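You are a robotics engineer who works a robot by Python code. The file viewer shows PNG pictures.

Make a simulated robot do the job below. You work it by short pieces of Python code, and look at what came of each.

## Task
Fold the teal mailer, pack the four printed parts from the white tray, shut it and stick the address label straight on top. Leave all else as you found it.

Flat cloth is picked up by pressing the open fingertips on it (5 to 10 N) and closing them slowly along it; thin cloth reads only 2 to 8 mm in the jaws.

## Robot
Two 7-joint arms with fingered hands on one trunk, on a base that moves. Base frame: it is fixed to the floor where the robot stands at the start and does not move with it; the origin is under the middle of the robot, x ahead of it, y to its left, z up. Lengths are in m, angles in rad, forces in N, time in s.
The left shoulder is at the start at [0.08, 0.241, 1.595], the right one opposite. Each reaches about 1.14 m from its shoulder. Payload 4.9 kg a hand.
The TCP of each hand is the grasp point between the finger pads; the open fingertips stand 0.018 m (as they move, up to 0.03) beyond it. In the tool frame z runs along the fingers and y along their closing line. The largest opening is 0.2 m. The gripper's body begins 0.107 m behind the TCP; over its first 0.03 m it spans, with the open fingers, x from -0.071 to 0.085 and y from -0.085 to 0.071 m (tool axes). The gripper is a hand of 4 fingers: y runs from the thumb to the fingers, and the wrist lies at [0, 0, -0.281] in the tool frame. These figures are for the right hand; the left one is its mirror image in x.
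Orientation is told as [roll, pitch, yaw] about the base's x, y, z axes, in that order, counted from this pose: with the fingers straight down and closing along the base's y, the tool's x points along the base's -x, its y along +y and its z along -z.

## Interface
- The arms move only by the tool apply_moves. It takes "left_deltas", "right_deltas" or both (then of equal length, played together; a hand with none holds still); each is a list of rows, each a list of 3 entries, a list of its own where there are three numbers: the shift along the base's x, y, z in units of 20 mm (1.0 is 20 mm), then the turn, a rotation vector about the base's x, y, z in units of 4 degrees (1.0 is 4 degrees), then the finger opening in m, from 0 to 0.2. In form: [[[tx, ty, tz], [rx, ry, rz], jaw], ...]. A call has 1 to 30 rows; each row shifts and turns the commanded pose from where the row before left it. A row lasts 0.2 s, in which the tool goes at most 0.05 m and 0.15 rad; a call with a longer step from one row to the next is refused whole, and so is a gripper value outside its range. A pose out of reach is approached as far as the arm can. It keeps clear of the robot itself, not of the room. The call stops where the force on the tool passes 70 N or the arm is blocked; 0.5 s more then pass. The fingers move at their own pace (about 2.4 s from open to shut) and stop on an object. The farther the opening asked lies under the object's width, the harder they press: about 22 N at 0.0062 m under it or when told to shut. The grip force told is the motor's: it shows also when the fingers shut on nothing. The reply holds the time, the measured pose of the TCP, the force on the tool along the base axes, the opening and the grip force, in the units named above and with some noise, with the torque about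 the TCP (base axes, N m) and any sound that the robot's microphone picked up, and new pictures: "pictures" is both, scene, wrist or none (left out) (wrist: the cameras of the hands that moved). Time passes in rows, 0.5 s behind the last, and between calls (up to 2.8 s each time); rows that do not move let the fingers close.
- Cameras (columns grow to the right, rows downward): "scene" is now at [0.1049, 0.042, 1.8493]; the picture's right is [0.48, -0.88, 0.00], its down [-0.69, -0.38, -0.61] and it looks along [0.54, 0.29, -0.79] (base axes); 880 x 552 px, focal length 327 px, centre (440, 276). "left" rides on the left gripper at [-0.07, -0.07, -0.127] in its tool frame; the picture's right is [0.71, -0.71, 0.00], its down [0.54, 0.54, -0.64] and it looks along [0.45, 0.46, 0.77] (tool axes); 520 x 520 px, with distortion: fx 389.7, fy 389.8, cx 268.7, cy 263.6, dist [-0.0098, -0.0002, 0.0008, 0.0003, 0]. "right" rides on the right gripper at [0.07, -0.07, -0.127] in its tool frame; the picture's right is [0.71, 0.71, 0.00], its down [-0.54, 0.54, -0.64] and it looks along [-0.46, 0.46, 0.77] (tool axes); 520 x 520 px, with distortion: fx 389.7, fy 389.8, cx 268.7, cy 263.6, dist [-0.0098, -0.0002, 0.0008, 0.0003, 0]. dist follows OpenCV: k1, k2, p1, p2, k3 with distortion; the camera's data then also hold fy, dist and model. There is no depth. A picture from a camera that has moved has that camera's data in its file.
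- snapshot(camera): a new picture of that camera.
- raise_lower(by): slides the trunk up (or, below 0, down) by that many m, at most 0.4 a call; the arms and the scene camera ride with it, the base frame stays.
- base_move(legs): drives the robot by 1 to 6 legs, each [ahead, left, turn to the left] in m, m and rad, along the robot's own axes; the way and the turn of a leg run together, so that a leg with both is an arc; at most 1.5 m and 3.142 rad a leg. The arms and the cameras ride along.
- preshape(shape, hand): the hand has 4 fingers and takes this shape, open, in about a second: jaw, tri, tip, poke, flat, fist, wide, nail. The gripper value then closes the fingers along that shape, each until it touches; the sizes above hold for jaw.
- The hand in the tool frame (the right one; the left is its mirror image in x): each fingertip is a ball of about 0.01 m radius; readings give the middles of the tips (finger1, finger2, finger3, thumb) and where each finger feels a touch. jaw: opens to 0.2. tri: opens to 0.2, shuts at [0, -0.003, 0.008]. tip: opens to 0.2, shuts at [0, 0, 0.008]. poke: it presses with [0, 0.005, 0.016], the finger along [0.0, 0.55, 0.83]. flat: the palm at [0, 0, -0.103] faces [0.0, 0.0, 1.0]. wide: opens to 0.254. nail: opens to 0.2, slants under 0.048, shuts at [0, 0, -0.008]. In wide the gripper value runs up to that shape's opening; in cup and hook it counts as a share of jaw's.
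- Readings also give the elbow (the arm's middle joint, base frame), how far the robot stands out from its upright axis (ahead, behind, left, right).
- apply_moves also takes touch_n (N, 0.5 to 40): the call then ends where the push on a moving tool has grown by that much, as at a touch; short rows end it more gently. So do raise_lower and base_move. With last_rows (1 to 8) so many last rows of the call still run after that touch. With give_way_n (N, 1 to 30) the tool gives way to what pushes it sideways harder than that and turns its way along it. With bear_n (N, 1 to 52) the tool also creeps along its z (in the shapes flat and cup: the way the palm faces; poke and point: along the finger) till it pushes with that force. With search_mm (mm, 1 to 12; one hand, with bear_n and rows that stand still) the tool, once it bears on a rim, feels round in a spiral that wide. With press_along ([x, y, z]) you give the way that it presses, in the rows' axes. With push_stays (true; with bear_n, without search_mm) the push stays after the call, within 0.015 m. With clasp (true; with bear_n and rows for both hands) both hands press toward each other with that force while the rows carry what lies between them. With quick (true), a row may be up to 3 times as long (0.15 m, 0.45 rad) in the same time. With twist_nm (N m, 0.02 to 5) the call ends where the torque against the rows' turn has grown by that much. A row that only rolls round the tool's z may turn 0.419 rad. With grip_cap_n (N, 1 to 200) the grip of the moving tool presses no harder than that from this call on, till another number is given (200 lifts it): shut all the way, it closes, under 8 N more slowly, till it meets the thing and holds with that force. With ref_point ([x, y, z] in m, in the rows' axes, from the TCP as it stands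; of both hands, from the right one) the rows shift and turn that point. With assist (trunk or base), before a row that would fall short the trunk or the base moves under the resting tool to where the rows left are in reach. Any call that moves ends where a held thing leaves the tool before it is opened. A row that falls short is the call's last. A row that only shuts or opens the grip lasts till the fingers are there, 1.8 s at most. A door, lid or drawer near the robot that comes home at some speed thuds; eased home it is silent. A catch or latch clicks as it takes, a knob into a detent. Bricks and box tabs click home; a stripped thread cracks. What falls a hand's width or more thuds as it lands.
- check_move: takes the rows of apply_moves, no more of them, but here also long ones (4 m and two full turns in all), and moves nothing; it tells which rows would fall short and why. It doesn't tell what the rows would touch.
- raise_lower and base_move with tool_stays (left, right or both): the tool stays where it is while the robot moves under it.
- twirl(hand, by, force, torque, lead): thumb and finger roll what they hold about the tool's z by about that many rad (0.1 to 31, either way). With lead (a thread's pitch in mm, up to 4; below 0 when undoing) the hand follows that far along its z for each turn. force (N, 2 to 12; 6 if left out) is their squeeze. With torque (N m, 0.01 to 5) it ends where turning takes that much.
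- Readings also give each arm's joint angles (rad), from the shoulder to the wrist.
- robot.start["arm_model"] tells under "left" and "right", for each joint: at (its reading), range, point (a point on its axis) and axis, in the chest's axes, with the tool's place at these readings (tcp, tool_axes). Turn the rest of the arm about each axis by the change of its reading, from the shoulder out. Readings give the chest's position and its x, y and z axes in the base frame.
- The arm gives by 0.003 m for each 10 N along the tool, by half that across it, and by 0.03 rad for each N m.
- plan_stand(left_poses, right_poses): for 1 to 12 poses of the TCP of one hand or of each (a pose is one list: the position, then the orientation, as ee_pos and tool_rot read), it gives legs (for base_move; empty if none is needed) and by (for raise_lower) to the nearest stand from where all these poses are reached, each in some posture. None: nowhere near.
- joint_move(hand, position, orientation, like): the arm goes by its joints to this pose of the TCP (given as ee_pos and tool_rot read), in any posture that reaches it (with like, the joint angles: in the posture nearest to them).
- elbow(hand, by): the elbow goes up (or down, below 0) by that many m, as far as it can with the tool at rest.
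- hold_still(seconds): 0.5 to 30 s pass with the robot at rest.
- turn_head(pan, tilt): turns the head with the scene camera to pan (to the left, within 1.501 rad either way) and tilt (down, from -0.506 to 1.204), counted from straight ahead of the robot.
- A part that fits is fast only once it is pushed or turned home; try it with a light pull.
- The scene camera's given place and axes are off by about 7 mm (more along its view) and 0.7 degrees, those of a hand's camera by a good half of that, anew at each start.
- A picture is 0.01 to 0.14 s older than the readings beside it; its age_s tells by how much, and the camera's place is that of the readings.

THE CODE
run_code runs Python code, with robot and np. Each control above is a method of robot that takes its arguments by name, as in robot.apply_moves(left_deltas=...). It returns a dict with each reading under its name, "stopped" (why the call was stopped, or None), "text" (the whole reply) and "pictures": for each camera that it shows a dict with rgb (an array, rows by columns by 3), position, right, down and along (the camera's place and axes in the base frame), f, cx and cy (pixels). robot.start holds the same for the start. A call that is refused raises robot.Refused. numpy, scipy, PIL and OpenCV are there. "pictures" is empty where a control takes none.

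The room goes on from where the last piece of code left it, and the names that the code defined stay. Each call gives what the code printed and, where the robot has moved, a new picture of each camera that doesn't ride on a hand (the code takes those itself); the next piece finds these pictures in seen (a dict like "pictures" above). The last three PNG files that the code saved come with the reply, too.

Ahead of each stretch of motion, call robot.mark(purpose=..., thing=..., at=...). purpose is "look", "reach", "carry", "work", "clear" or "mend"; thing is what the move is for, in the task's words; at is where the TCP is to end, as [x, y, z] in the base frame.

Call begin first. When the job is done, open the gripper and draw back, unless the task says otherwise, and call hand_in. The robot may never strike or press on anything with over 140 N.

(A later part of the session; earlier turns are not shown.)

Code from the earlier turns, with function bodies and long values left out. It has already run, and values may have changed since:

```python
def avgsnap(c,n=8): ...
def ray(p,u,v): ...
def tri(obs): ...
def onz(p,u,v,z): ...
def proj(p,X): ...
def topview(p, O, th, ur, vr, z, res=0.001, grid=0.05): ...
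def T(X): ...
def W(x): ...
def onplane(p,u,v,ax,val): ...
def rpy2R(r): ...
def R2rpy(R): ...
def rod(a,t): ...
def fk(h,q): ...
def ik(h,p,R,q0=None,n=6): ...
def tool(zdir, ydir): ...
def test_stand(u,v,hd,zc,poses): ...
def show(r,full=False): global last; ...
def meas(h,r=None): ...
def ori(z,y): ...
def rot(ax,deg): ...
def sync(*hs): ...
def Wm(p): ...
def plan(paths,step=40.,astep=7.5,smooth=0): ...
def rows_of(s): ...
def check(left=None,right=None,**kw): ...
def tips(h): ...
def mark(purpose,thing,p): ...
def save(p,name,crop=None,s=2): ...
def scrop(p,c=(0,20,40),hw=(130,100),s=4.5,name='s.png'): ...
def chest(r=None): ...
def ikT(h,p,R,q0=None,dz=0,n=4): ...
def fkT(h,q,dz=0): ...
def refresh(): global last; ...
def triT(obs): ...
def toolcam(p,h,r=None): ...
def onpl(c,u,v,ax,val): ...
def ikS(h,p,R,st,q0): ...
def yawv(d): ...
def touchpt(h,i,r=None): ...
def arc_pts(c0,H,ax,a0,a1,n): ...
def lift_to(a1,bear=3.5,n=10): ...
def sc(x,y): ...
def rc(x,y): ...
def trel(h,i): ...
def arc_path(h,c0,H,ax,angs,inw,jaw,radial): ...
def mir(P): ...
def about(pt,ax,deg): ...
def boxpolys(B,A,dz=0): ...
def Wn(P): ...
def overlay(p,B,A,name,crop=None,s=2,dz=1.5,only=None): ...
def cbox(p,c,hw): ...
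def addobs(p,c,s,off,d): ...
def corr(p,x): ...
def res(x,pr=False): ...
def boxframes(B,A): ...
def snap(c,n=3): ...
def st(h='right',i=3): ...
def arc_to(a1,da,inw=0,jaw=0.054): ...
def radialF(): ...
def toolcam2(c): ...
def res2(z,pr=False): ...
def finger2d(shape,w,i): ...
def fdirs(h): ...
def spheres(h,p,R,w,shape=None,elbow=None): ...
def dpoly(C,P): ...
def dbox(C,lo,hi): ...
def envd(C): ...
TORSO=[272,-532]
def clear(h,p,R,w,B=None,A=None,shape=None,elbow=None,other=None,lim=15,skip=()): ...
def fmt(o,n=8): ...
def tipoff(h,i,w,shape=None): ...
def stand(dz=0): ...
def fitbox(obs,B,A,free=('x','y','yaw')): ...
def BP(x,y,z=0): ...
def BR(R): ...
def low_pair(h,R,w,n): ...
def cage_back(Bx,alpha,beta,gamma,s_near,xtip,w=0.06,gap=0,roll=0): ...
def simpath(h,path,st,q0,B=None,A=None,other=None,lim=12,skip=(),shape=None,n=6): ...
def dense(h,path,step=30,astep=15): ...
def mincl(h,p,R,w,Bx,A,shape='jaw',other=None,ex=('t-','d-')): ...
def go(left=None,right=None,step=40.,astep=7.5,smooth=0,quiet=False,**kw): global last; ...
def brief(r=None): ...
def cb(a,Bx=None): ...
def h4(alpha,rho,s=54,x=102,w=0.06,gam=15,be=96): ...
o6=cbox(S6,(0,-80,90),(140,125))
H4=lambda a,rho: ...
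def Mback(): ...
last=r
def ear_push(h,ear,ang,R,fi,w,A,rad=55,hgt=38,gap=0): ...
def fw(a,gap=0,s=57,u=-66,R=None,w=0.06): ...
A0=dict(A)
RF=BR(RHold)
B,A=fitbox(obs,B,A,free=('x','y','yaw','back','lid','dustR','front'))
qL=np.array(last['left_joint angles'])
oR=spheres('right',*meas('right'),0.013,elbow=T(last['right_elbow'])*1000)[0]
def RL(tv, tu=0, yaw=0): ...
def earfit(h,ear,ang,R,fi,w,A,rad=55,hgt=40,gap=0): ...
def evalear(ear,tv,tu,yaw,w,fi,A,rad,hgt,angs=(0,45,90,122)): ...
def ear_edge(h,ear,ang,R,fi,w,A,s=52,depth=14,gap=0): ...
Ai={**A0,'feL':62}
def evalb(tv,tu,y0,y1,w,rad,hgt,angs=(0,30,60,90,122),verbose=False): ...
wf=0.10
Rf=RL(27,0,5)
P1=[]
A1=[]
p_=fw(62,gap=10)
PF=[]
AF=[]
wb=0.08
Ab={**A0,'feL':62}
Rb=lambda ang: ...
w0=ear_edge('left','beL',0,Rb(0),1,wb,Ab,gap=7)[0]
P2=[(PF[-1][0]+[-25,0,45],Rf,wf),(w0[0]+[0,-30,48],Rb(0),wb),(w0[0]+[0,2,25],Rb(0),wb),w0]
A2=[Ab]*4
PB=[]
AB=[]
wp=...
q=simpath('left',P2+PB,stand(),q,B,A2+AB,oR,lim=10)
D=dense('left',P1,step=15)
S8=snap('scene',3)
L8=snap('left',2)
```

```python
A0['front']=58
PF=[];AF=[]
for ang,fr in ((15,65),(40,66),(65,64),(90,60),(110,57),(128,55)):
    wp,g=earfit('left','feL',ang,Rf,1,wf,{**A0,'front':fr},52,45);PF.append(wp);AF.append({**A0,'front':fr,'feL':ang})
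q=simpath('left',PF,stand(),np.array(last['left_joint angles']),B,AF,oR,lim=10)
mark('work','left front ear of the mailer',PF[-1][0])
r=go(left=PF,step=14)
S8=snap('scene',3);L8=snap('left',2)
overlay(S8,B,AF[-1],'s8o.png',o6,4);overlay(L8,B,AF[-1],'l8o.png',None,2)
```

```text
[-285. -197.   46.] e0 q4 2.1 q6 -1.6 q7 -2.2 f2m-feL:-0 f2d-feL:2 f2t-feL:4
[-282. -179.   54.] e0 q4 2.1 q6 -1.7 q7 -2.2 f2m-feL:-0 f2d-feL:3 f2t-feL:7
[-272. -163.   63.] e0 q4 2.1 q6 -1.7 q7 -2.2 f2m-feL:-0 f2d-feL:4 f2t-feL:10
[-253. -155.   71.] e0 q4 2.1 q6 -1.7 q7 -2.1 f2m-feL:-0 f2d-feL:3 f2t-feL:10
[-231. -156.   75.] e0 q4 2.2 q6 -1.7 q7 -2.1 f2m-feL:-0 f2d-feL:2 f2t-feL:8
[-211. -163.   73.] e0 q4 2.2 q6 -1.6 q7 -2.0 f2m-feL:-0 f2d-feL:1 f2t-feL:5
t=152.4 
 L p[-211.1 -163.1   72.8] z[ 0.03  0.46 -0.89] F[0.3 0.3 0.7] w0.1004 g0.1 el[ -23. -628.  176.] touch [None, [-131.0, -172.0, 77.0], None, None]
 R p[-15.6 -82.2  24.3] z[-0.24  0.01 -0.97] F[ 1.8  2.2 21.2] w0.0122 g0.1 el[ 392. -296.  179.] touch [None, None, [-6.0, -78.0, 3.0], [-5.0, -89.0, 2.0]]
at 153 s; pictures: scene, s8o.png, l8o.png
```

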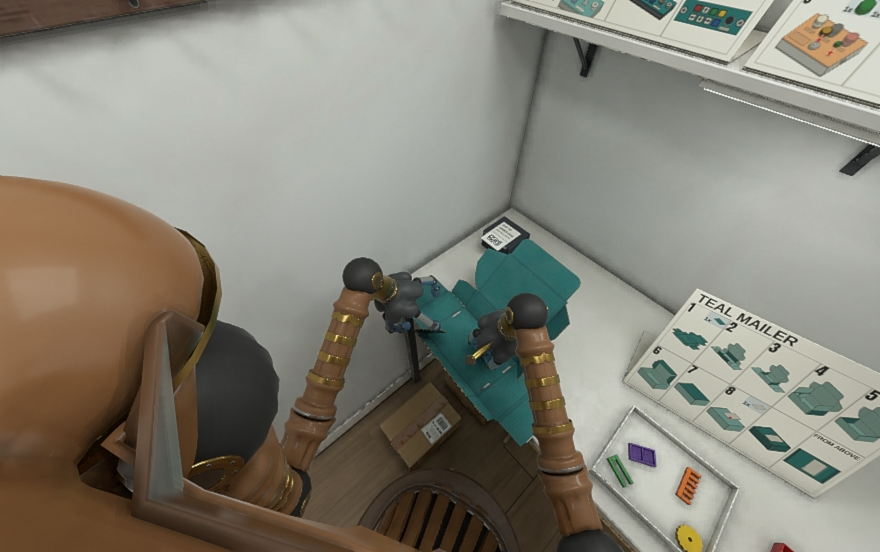

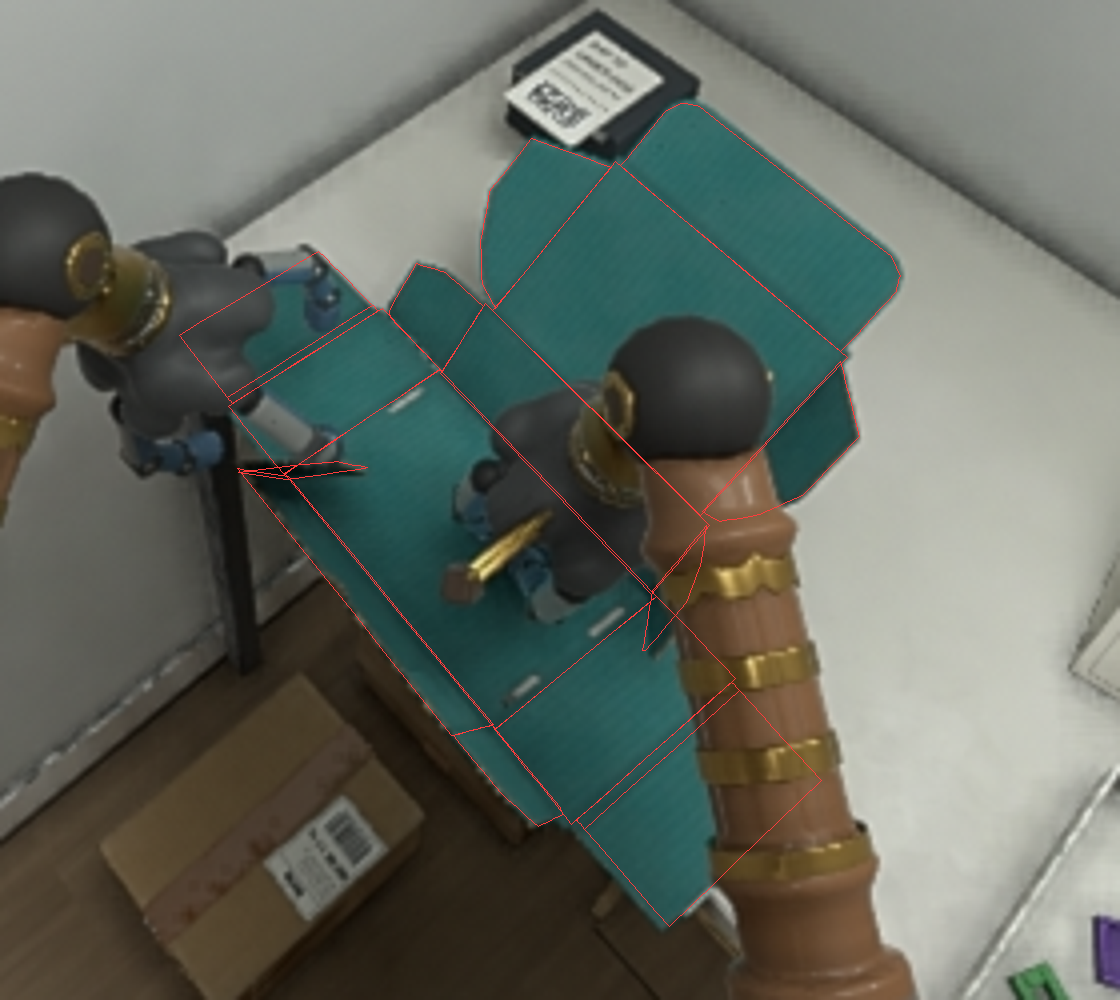

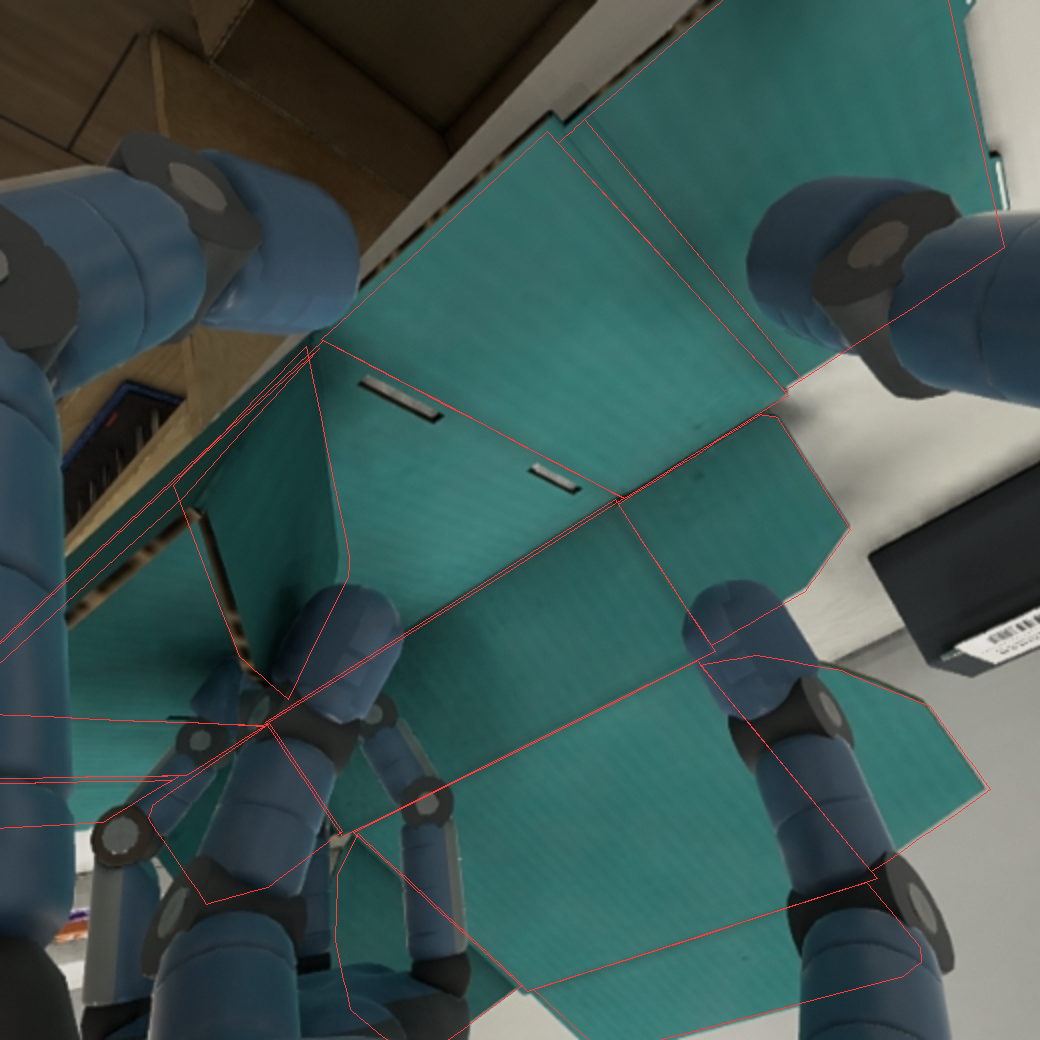

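```python
def dclear(h,path,B,A,other=None,ignore=(),step=10,lim=12):
    out={}
    for d in dense(h,path,step=step,astep=5):
        for k,v in clear(h,d[0],d[1],d[2],B,A,None,None,other,lim=lim).items():
            if not any(i in k for i in ignore): out[k]=min(out.get(k,99),v)
    return out
A0['feL']=60;Ab=dict(A0)
P2=[(PF[-1][0]+[-28,5,40],Rf,wf),(w0[0]+[0,-30,48],Rb(0),wb),(w0[0]+[0,2,25],Rb(0),wb),w0]
c=dclear('left',P2,B,Ab,oR,ignore=('feL',));print(fmt(c,8))
if min(c.values(),default=99)>2:
    mark('reach','left back ear of the mailer',P2[-1][0])
    r=go(left=P2,step=35,smooth=1)
    mark('work','left back ear of the mailer',PB[-1][0])
    r=go(left=PB,step=14)
    S8=snap('scene',3);L8=snap('left',2)
    overlay(S8,B,AB[-1],'s8o.png',o6,4);overlay(L8,B,AB[-1],'l8o.png',None,2)
```

```text
f2m-beL:7 f2d-beL:7 f2m-dustL:7 f2t-beL:7 f2d-dustL:11
t=155.0 
 L p[-272.5   10.2   53.8] z[-0.02  0.36 -0.93] F[-0.5 -0.1  0.3] w0.0807 g0.1 el[   8. -384.  195.] 
 R p[-14.1 -83.3  24.8] z[-0.24  0.01 -0.97] F[ 2.6  0.8 20. ] w0.0122 g0.0 el[ 393. -296.  178.] touch [None, None, [-4.0, -78.0, 2.0], [-4.0, -90.0, 3.0]]
t=157.9 
 L p[-201.9  -26.5   83.3] z[-0.02  0.36 -0.93] F[-14.8   3.5   7.3] w0.0815 g0.0 el[   9. -451.  175.] touch [None, [-139.0, -22.0, 74.0], [-201.0, 35.0, 138.0], None]
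 R p[-12.8 -82.9  26.5] z[-0.23  0.01 -0.97] F[ 9.2 -0.4 23.9] w0.0113 g0.1 el[ 390. -296.  180.] touch [None, None, [-3.0, -79.0, 4.0], [-2.0, -90.0, 4.0]]
  ! left off cmd by [-4.9 -0.1  2.3] deg 2.3
at 158 s; pictures: scene, s8o.png, l8o.png
```

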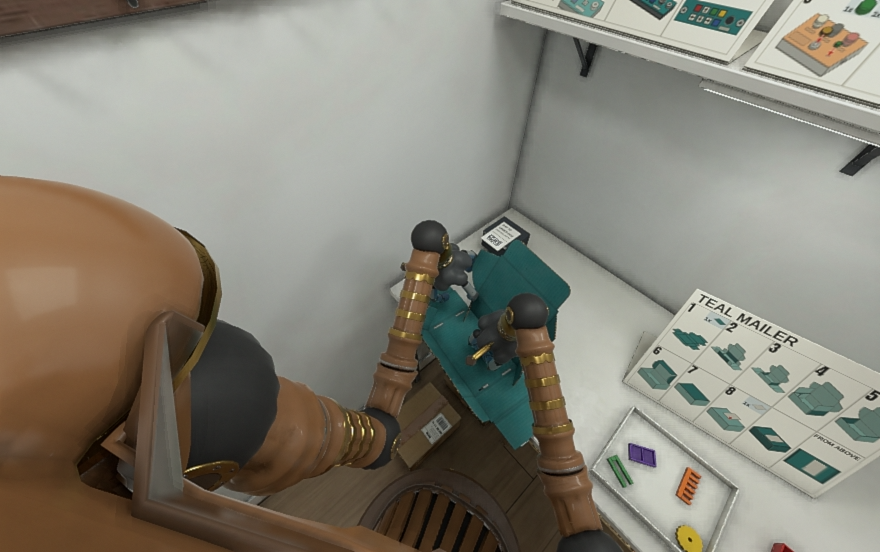

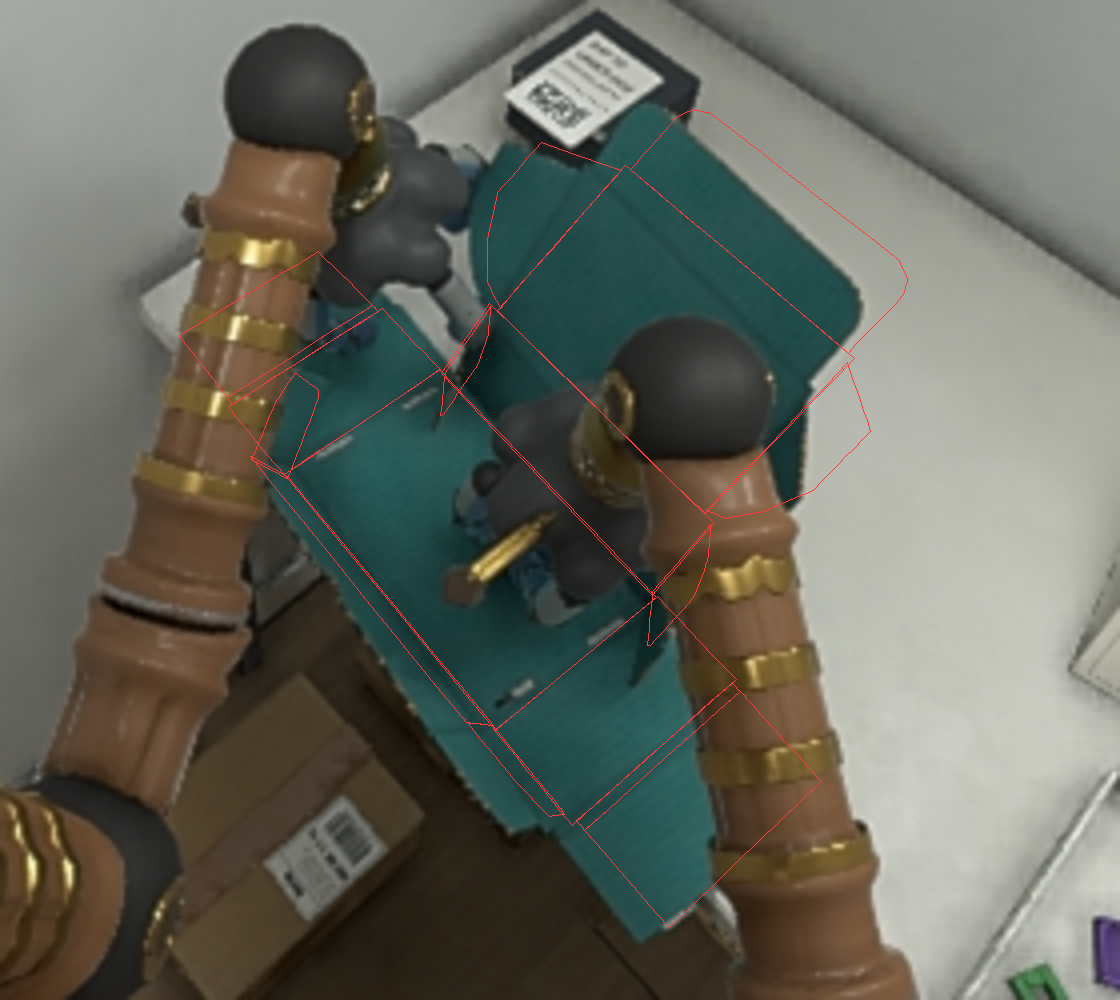

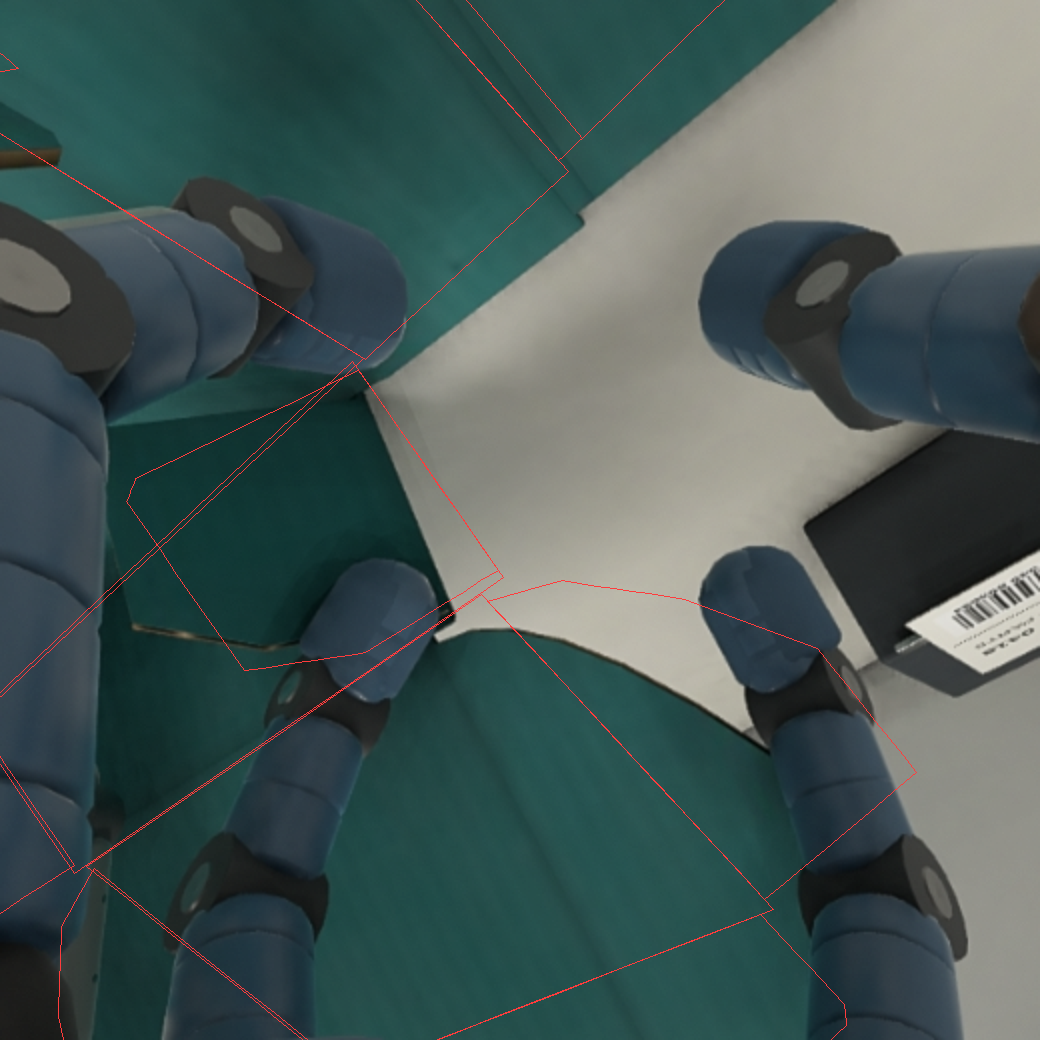

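```python
p,R=meas('left')
path=[(p+[-16,-6,4],Rb(128),wb),(p+[-26,-25,55],Rb(128),wb)]
mark('clear','left back ear of the mailer',path[-1][0])
r=go(left=path,step=25)
S8=snap('scene',3);L8=snap('left',2);R8=snap('right',2)
save(S8,'s8.png',o6,4);save(L8,'l8.png',None,2);save(R8,'r8.png',None,2)
```

```text
t=159.3 
 L p[-228.2  -52.   136.9] z[-0.02  0.36 -0.93] F[-0.7  1.1  0. ] w0.0805 g0.0 el[   2. -427.  180.] 
 R p[-12.8 -82.9  26.1] z[-0.23  0.01 -0.97] F[ 9.  -1.8 23.7] w0.0126 g0.2 el[ 390. -296.  180.] touch [None, None, [-2.0, -76.0, 4.0], [-2.0, -91.0, 4.0]]
at 159 s; pictures: scene, s8.png, l8.png, r8.png
```

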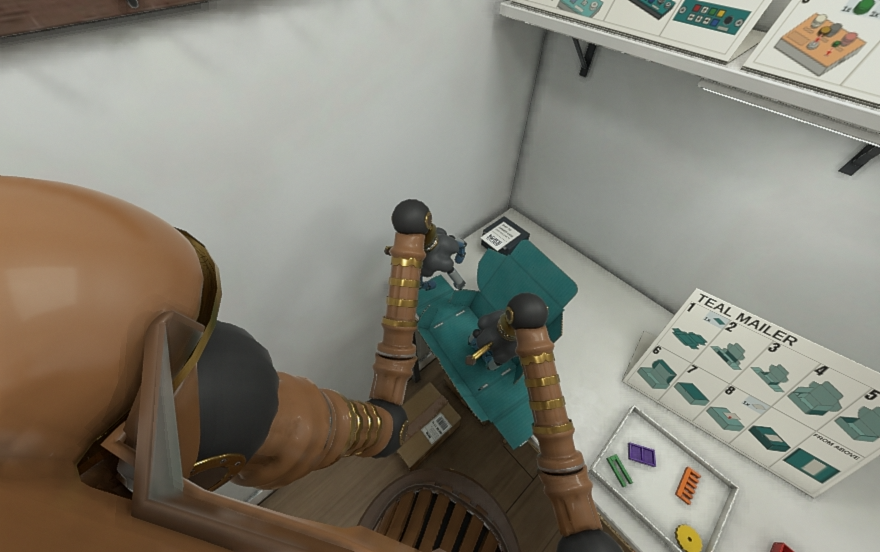

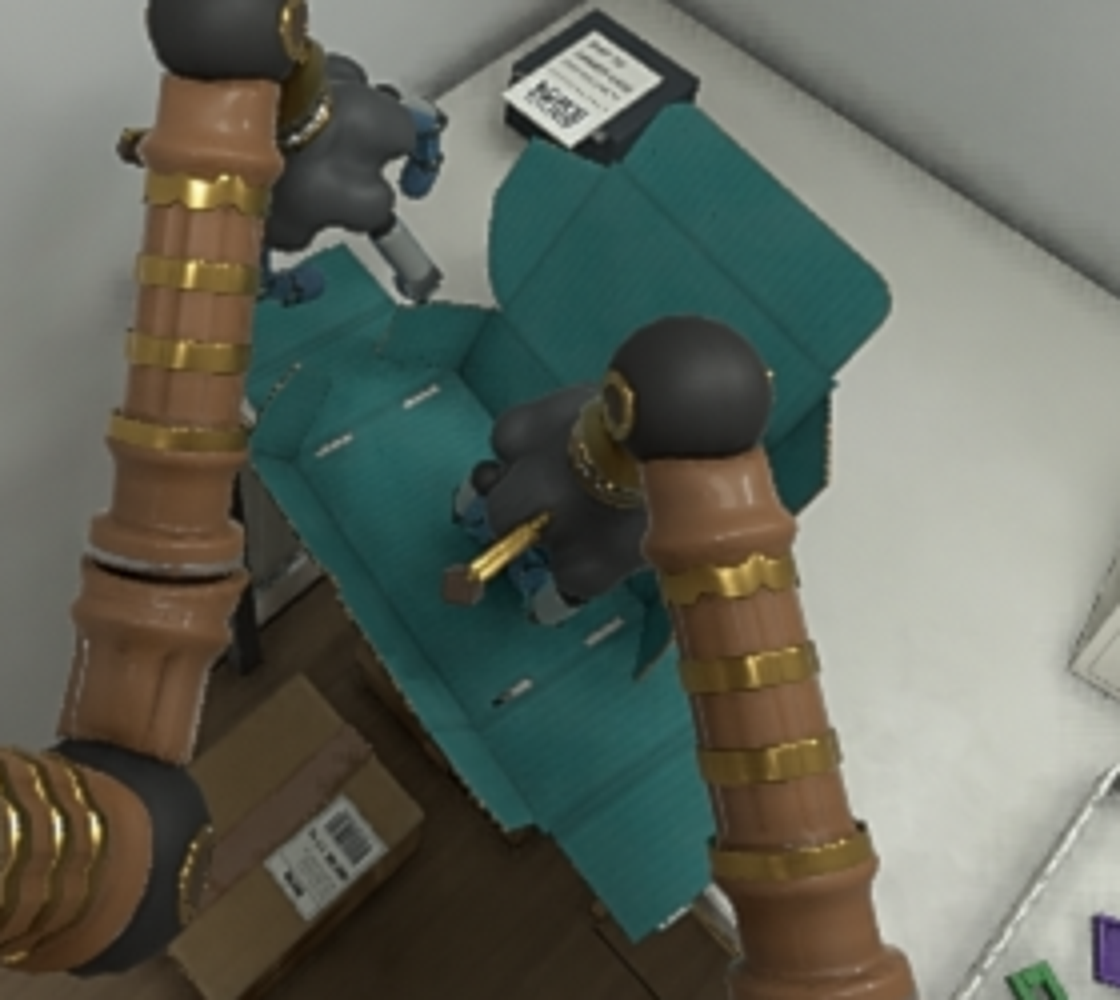

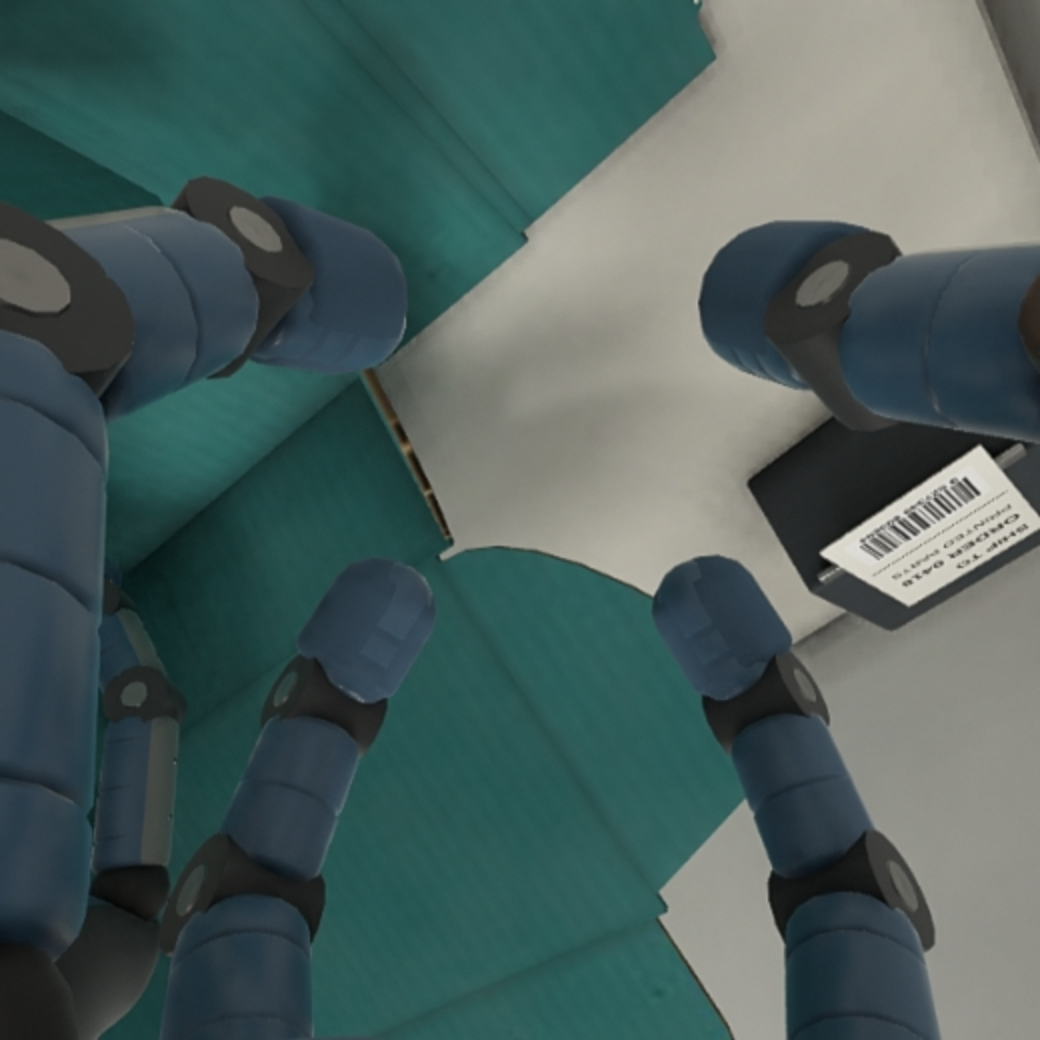

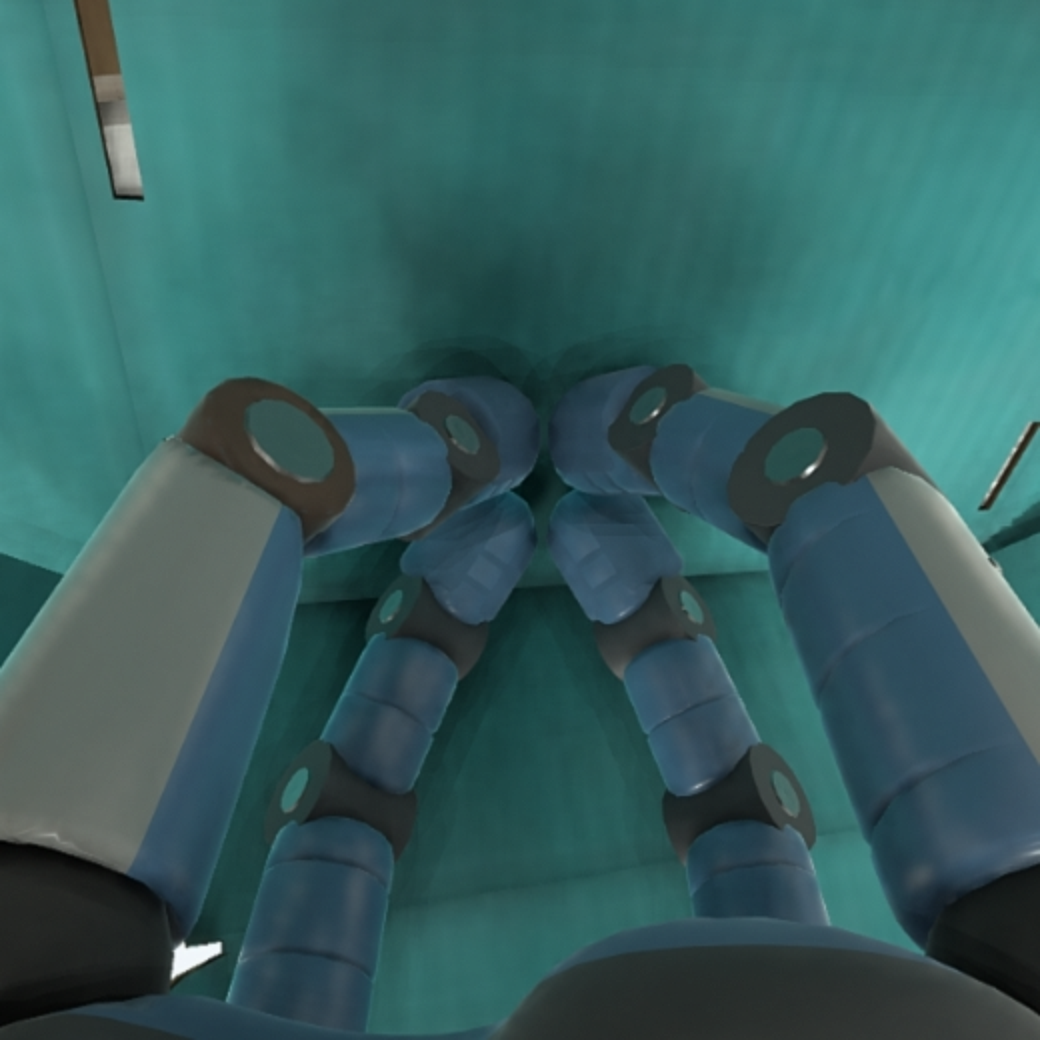

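```python
obs=[(S8,o6,4,dict(iLb=(342,245),s4=(422,396),s3=(334,445),s2=(603,631),s1=(514,692),iRf=(636,941),dL=(530,138),lR=(835,381),dR=(828,483),fL=(251,457),beL=(397,308),feL=(301,364),beR=(634,678),feR=(508,832))),
     (L8,(0,0),2,dict(iLb=(716,55),oLb=(526,240),nL=(441,558),lL=(664,905)))]
A0['beL']=60
B,A=fitbox(obs,B,A0,free=('x','y','yaw','back','lid','dustR','front','beL','feL','beR'))
overlay(S8,B,A,'s8o.png',o6,4);overlay(L8,B,A,'l8o.png',None,2);overlay(R8,B,A,'r8o.png',None,2)
```

```text
fit {'x': -52.0, 'y': -105.5, 'yaw': -8.2, 'back': 68.2, 'lid': -11.9, 'dustR': 42.0, 'front': 55.3, 'beL': 59.7, 'feL': 68.3, 'beR': 74.2} res px [ 1.   0.5  0.7  1.3  0.5  0.4  0.2  1.2  0.2  2.7  0.6  1.  15.6  1.4  0.7  0.7  5.4  1.1]
at 159 s; pictures: s8o.png, l8o.png, r8o.png
```

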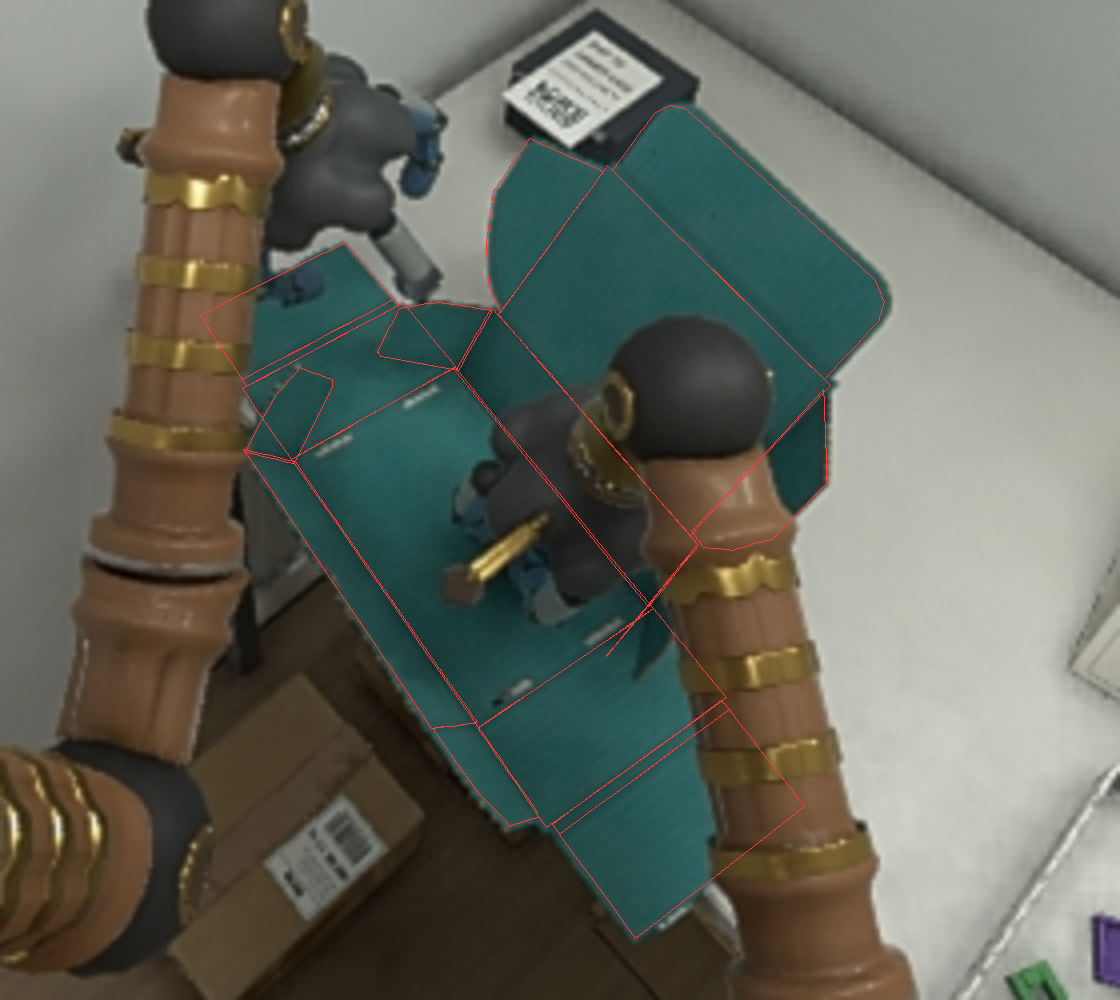

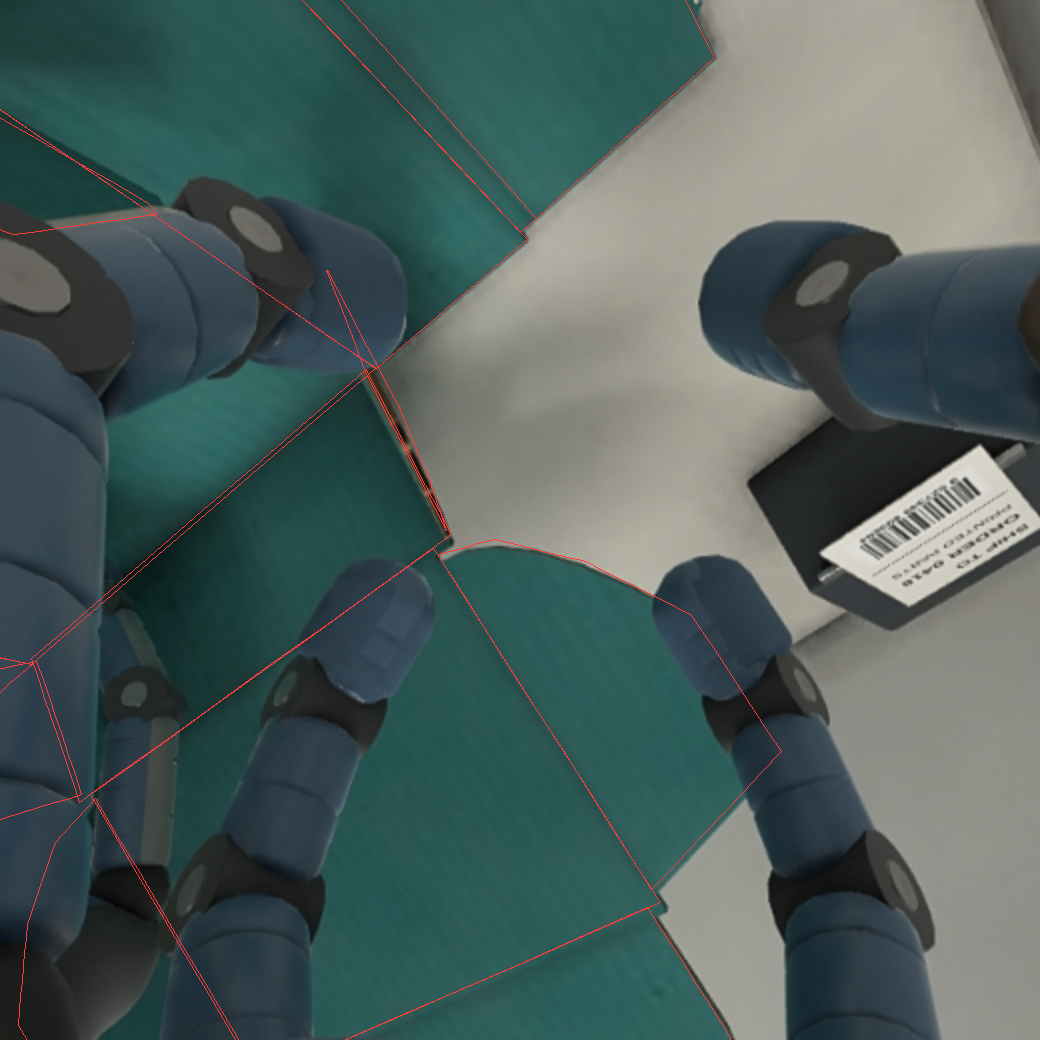

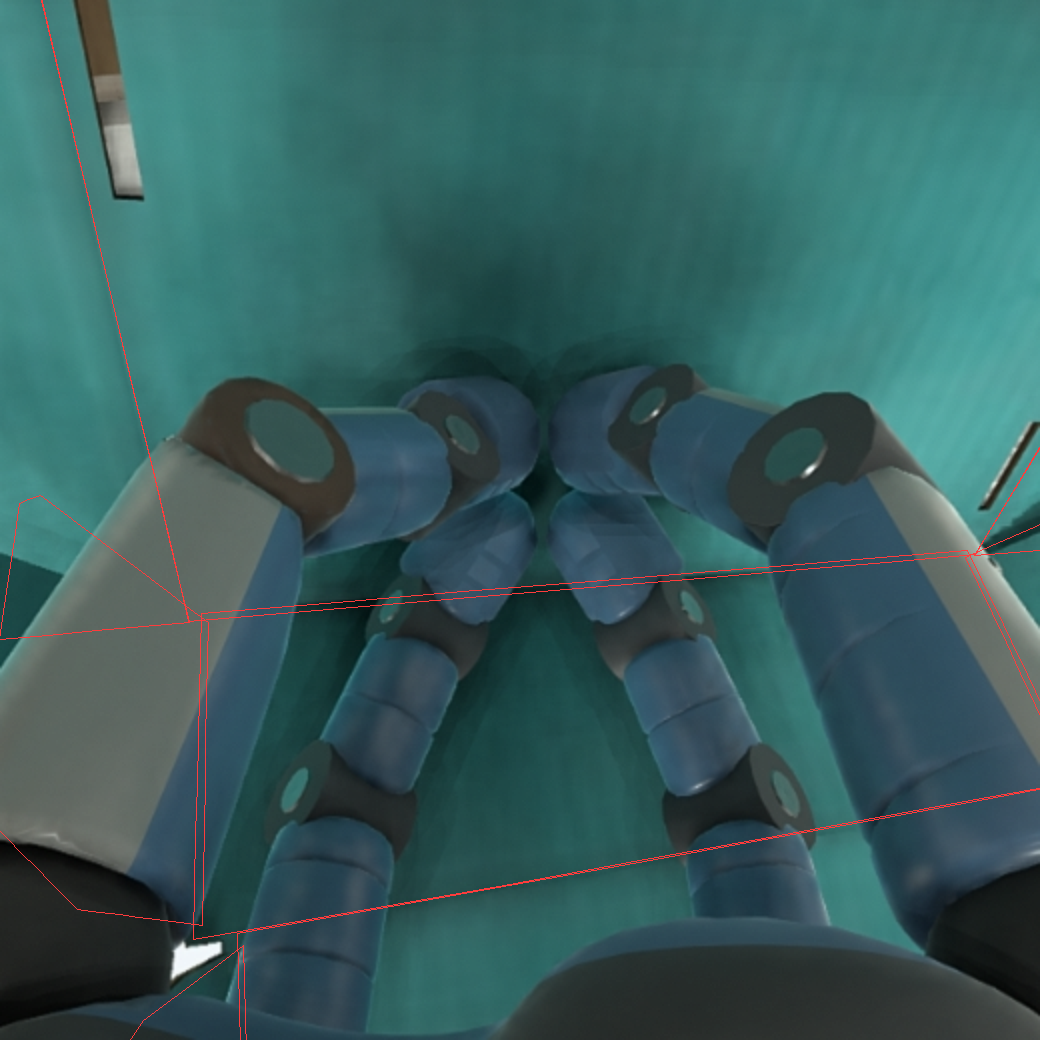

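```python
A0=dict(A);A0['beR']=57
qL=np.array(last['left_joint angles']);qR=np.array(last['right_joint angles'])
def Rcfg(t,az,psi):
    # hand tilted by t toward azimuth az (where the wrist lies), y at yaw psi before tilting (box frame)
    R0=ori([0,0,-1],yawv(psi));return BR(rot(np.cross([0,0,1],yawv(az)),t)@R0)
def anchor(h,R,w,c,z=2.5):
    o=np.array([R@tipoff(h,i,w) for i in range(4)]);i=np.argsort(o[:,2])[:2]
    return BP(c[0],c[1],z+11)-o[i].mean(0),i
for t,az,w,c in ((40,-90,0.06,(-55,20)),(42,-90,0.05,(-55,25)),(42,-95,0.05,(-50,25)),(42,-90,0.05,(-55,10))):
    RA=Rcfg(t,az,-45+az+90);pA,i=anchor('left',RA,w,c)
    print(t,az,w,c,i)
    for fr in (55,72): simpath('left',[(pA,RA,w)],stand(),qL,B,{**A0,'front':fr},None,lim=14,skip=('base','table'),n=8)
def RR(tv,tu=0,psi=180): return BR(ori([-np.tan(np.radians(tu)),np.tan(np.radians(tv)),-1],yawv(psi)))
RA=Rcfg(42,-90,-45);wA=0.05;pA,_=anchor('left',RA,wA,(-55,22));oL=spheres('left',pA,RA,wA,elbow=ikS('left',pA,RA,stand(),qL)[2])[0]
for tv,tu,psi in ((22,10,170),(15,15,165)):
    Re=RR(tv,tu,psi);PE=[];AE=[]
    for ang,fr,gap in ((0,55,8),(15,62,0),(40,64,0),(65,63,0),(90,60,0),(110,58,0),(130,56,0)):
        wp,g=earfit('right','feR',ang,Re,1,0.1,{**A0,'front':fr},52,45,gap);PE.append(wp);AE.append({**A0,'front':fr,'feR':ang})
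    print(tv,tu,psi);simpath('right',PE,stand(),qR,B,AE,oL,lim=12)
```

```text
40 -90 0.06 (-55, 20) [0 1]
[-101.  -62.   38.] e0 q4 2.1 q6 -1.2 q7 -2.8 f1p-feL:11 f1m-outL:11
[-101.  -62.   38.] e0 q4 2.1 q6 -1.2 q7 -2.8 palm-front:5 f1p-feL:9 f1m-outL:11 f1m-feL:13
42 -90 0.05 (-55, 25) [0 1]
[-101.  -60.   36.] e0 q4 2.1 q6 -1.1 q7 -2.8 f1m-outL:14 palm-front:14
[-101.  -60.   36.] e0 q4 2.1 q6 -1.1 q7 -2.8 palm-front:-2 f1p-feL:13 f1m-outL:14
42 -95 0.05 (-50, 25) [0 1]
[-95. -61.  36.] e0 q4 2.1 q6 -1.2 q7 -2.9 palm-front:14 f4t-back:14
[-95. -61.  36.] e0 q4 2.1 q6 -1.2 q7 -2.9 palm-front:-1 f4t-back:14
42 -90 0.05 (-55, 10) [0 1]
[-103.  -75.   36.] e0 q4 2.1 q6 -1.1 q7 -2.8 palm-front:8 f1p-feL:9 f1m-feL:13 f1m-outL:14
[-103.  -75.   36.] e0 q4 2.1 q6 -1.1 q7 -2.8 palm-front:0 f1p-feL:7 f1m-feL:12 f1m-outL:14
22 10 170
[ 151. -269.   16.] e0 q4 2.2 q6 -1.7 q7 0.0 wrist-torso:-43 cam-torso:-39 palm-torso:-13 neck-torso:-13 f2m-feR:8 f2d-feR:11
[ 158. -246.   33.] e0 q4 2.3 q6 -1.7 q7 -0.1 wrist-torso:-26 cam-torso:-21 f2m-feR:-0 f2d-feR:3 neck-torso:4 palm-torso:5
[ 159. -225.   44.] e0 q4 2.3 q6 -1.7 q7 -0.1 wrist-torso:-7 cam-torso:-1 f2m-feR:-0 f2d-feR:3 f2t-feR:7
[ 150. -205.   53.] e0 q4 2.3 q6 -1.7 q7 -0.1 f2m-feR:-0 f2d-feR:2 f2t-feR:7
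[ 131. -193.   61.] e0 q4 2.3 q6 -1.8 q7 -0.2 f2m-feR:-0 f2d-feR:2 f2t-feR:6
[ 109. -189.   63.] e0 q4 2.2 q6 -1.8 q7 -0.1 f2m-feR:-0 f2d-feR:0 f2t-feR:3
[  86. -194.   61.] e0 q4 2.2 q6 -1.8 q7 -0.1 f2d-feR:-0 f2m-feR:1 f2t-feR:1
15 15 165
[ 148. -277.    8.] e0 q4 2.3 q6 -1.6 q7 0.1 cam-torso:-42 wrist-torso:-35 palm-torso:-14 neck-torso:-8 f3t-inR:4 f2m-feR:8
[ 156. -253.   26.] e0 q4 2.3 q6 -1.6 q7 -0.0 cam-torso:-22 wrist-torso:-15 f2m-feR:-0 f2d-feR:3 palm-torso:5 f2t-feR:8
[ 158. -230.   38.] e0 q4 2.3 q6 -1.6 q7 -0.1 cam-torso:-0 f2m-feR:-0 f2d-feR:3 wrist-torso:7 f2t-feR:8
[ 147. -209.   48.] e0 q4 2.3 q6 -1.7 q7 -0.1 f2m-feR:-0 f2d-feR:2 f2t-feR:7
[ 125. -197.   56.] e0 q4 2.3 q6 -1.7 q7 -0.1 f2m-feR:-0 f2d-feR:0 f2t-feR:4
[ 103. -194.   57.] e0 q4 2.3 q6 -1.7 q7 -0.1 f2d-feR:-0 f2m-feR:1 f2t-feR:1
[  82. -199.   55.] e0 q4 2.2 q6 -1.7 q7 -0.0 f2t-feR:-0 f2d-feR:0 f2m-feR:2
at 159 s; pictures: none, as the robot has not moved
```

```python
print(TORSO, stand())
sync('right')
pR,RR0=meas('right')
Re=RR(15,15,165);PE=[];AE=[]
for ang,fr,gap in ((0,55,8),(15,62,0),(40,64,0),(65,63,0),(90,60,0),(110,58,0),(130,56,0)):
    wp,g=earfit('right','feR',ang,Re,1,0.1,{**A0,'front':fr},52,45,gap);PE.append(wp);AE.append({**A0,'front':fr,'feR':ang})
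PR1=[(pR+[8,-5,60],RR0,0.012),(pR+[70,-90,100],None,0.1),(PE[0][0]+[0,-8,85],Re,0.1)]
check(right=PR1+PE)
def hookpose(t,az,w,c,z=-12.5,psi=135,fi=1):
    R=Rcfg(t,az,psi+az);return (BP(c[0],c[1],z)-R@tipoff('right',fi,w),R,w)
for t,az,w in ((75,-15,0.14),(70,-20,0.15),(60,-20,0.2),(80,-10,0.13),(65,-5,0.2)):
    hp=hookpose(t,az,w,(252,-56));print(t,az,w,ikS('right',hp[0],hp[1],stand(),qR))
    simpath('right',[hp],stand(),qR,B,{**A0,'feR':62},oL,lim=15,n=9)
    check(right=PR1[:2]+[(hp[0]+[40,0,150],hp[1],w),hp])
```

```text
[272, -532] (np.float64(0.27187810122857775), np.float64(-0.5317574063389021), np.float64(20.36822843178111), 1.4656)
19 rows: every row is in reach
right fingertips at the last pose, as now bent (base frame): [[0.507, 0.302, 0.884], [0.523, 0.315, 0.891], [0.539, 0.298, 0.889], [0.521, 0.285, 0.881]]
75 -15 0.14 (np.float64(0.0), array([ 0.58, -0.84, -0.08,  1.77,  1.44, -1.19, -1.37]), array([ 403., -671.,  285.]), array([ 437., -365.,    8.]))
[ 188. -258.  -65.] e0 q4 1.8 q6 -1.2 q7 -1.4 cam-torso:-53 palm-torso:-27 f2d-inR:-6 f2m-inR:-4 f2t-inR:-2 neck-torso:11 wrist-torso:13 f4p-torso:14
18 rows: every row is in reach
right fingertips at the last pose, as now bent (base frame): [[0.483, 0.192, 0.782], [0.505, 0.189, 0.783], [0.505, 0.184, 0.76], [0.482, 0.187, 0.761]]
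70 -20 0.15 (np.float64(0.0), array([-0.68, -0.8 , -0.09,  1.84,  0.22,  0.19,  0.52]), array([ 724., -527.,  274.]), array([ 418., -388.,   30.]))
[ 186. -263.  -66.] e0 q4 1.8 q6 0.2 q7 0.5 cam-torso:-60 palm-torso:-39 wrist-torso:-17 neck-torso:-12 f2d-inR:-6 f2m-inR:-5 f2t-inR:-2 f4p-torso:2 f4m-torso:12
18 rows: every row is in reach
right fingertips at the last pose, as now bent (base frame): [[0.479, 0.193, 0.78], [0.5, 0.189, 0.781], [0.5, 0.181, 0.759], [0.477, 0.186, 0.759]]
60 -20 0.2 (np.float64(0.0), array([-0.55, -0.85, -0.14,  1.94,  0.28, -0.06,  0.38]), array([ 713., -571.,  289.]), array([ 407., -402.,   65.]))
[ 193. -287.  -76.] e0 q4 1.9 q6 -0.1 q7 0.4 cam-torso:-78 palm-torso:-58 wrist-torso:-34 neck-torso:-29 f4p-torso:-27 f4m-torso:-24 f4d-torso:-7 f2d-inR:-5 f2m-inR:-4
17 rows: every row is in reach
right fingertips at the last pose, as now bent (base frame): [[0.458, 0.182, 0.768], [0.48, 0.177, 0.769], [0.478, 0.166, 0.749], [0.455, 0.171, 0.749]]
80 -10 0.13 (np.float64(0.0), array([ 0.59, -0.76, -0.06,  1.7 ,  1.47, -1.34, -1.4 ]), array([ 407., -645.,  263.]), array([ 452., -339.,  -14.]))
[ 189. -253.  -63.] e0 q4 1.7 q6 -1.3 q7 -1.4 cam-torso:-42 palm-torso:-12 f2d-inR:-5 f2m-inR:-3 f2t-inR:-1
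19 rows: every row is in reach
right fingertips at the last pose, as now bent (base frame): [[0.487, 0.19, 0.785], [0.509, 0.189, 0.786], [0.51, 0.185, 0.763], [0.487, 0.186, 0.764]]
65 -5 0.2 (np.float64(0.0), array([ 0.29, -0.83, -0.03,  1.87,  1.29, -1.09, -1.17]), array([ 493., -675.,  281.]), array([ 458., -340.,   39.]))
[ 211. -282.  -79.] e0 q4 1.9 q6 -1.1 q7 -1.2 cam-torso:-57 palm-torso:-25 f4p-torso:-12 f4m-torso:-12 f4d-torso:-8 f4t-torso:-5 f2d-inR:-3 f2t-inR:-1 f2m-inR:-1
17 rows: every row is in reach
right fingertips at the last pose, as now bent (base frame): [[0.465, 0.163, 0.766], [0.487, 0.164, 0.767], [0.488, 0.154, 0.746], [0.465, 0.154, 0.746]]
at 159 s; pictures: scene
```

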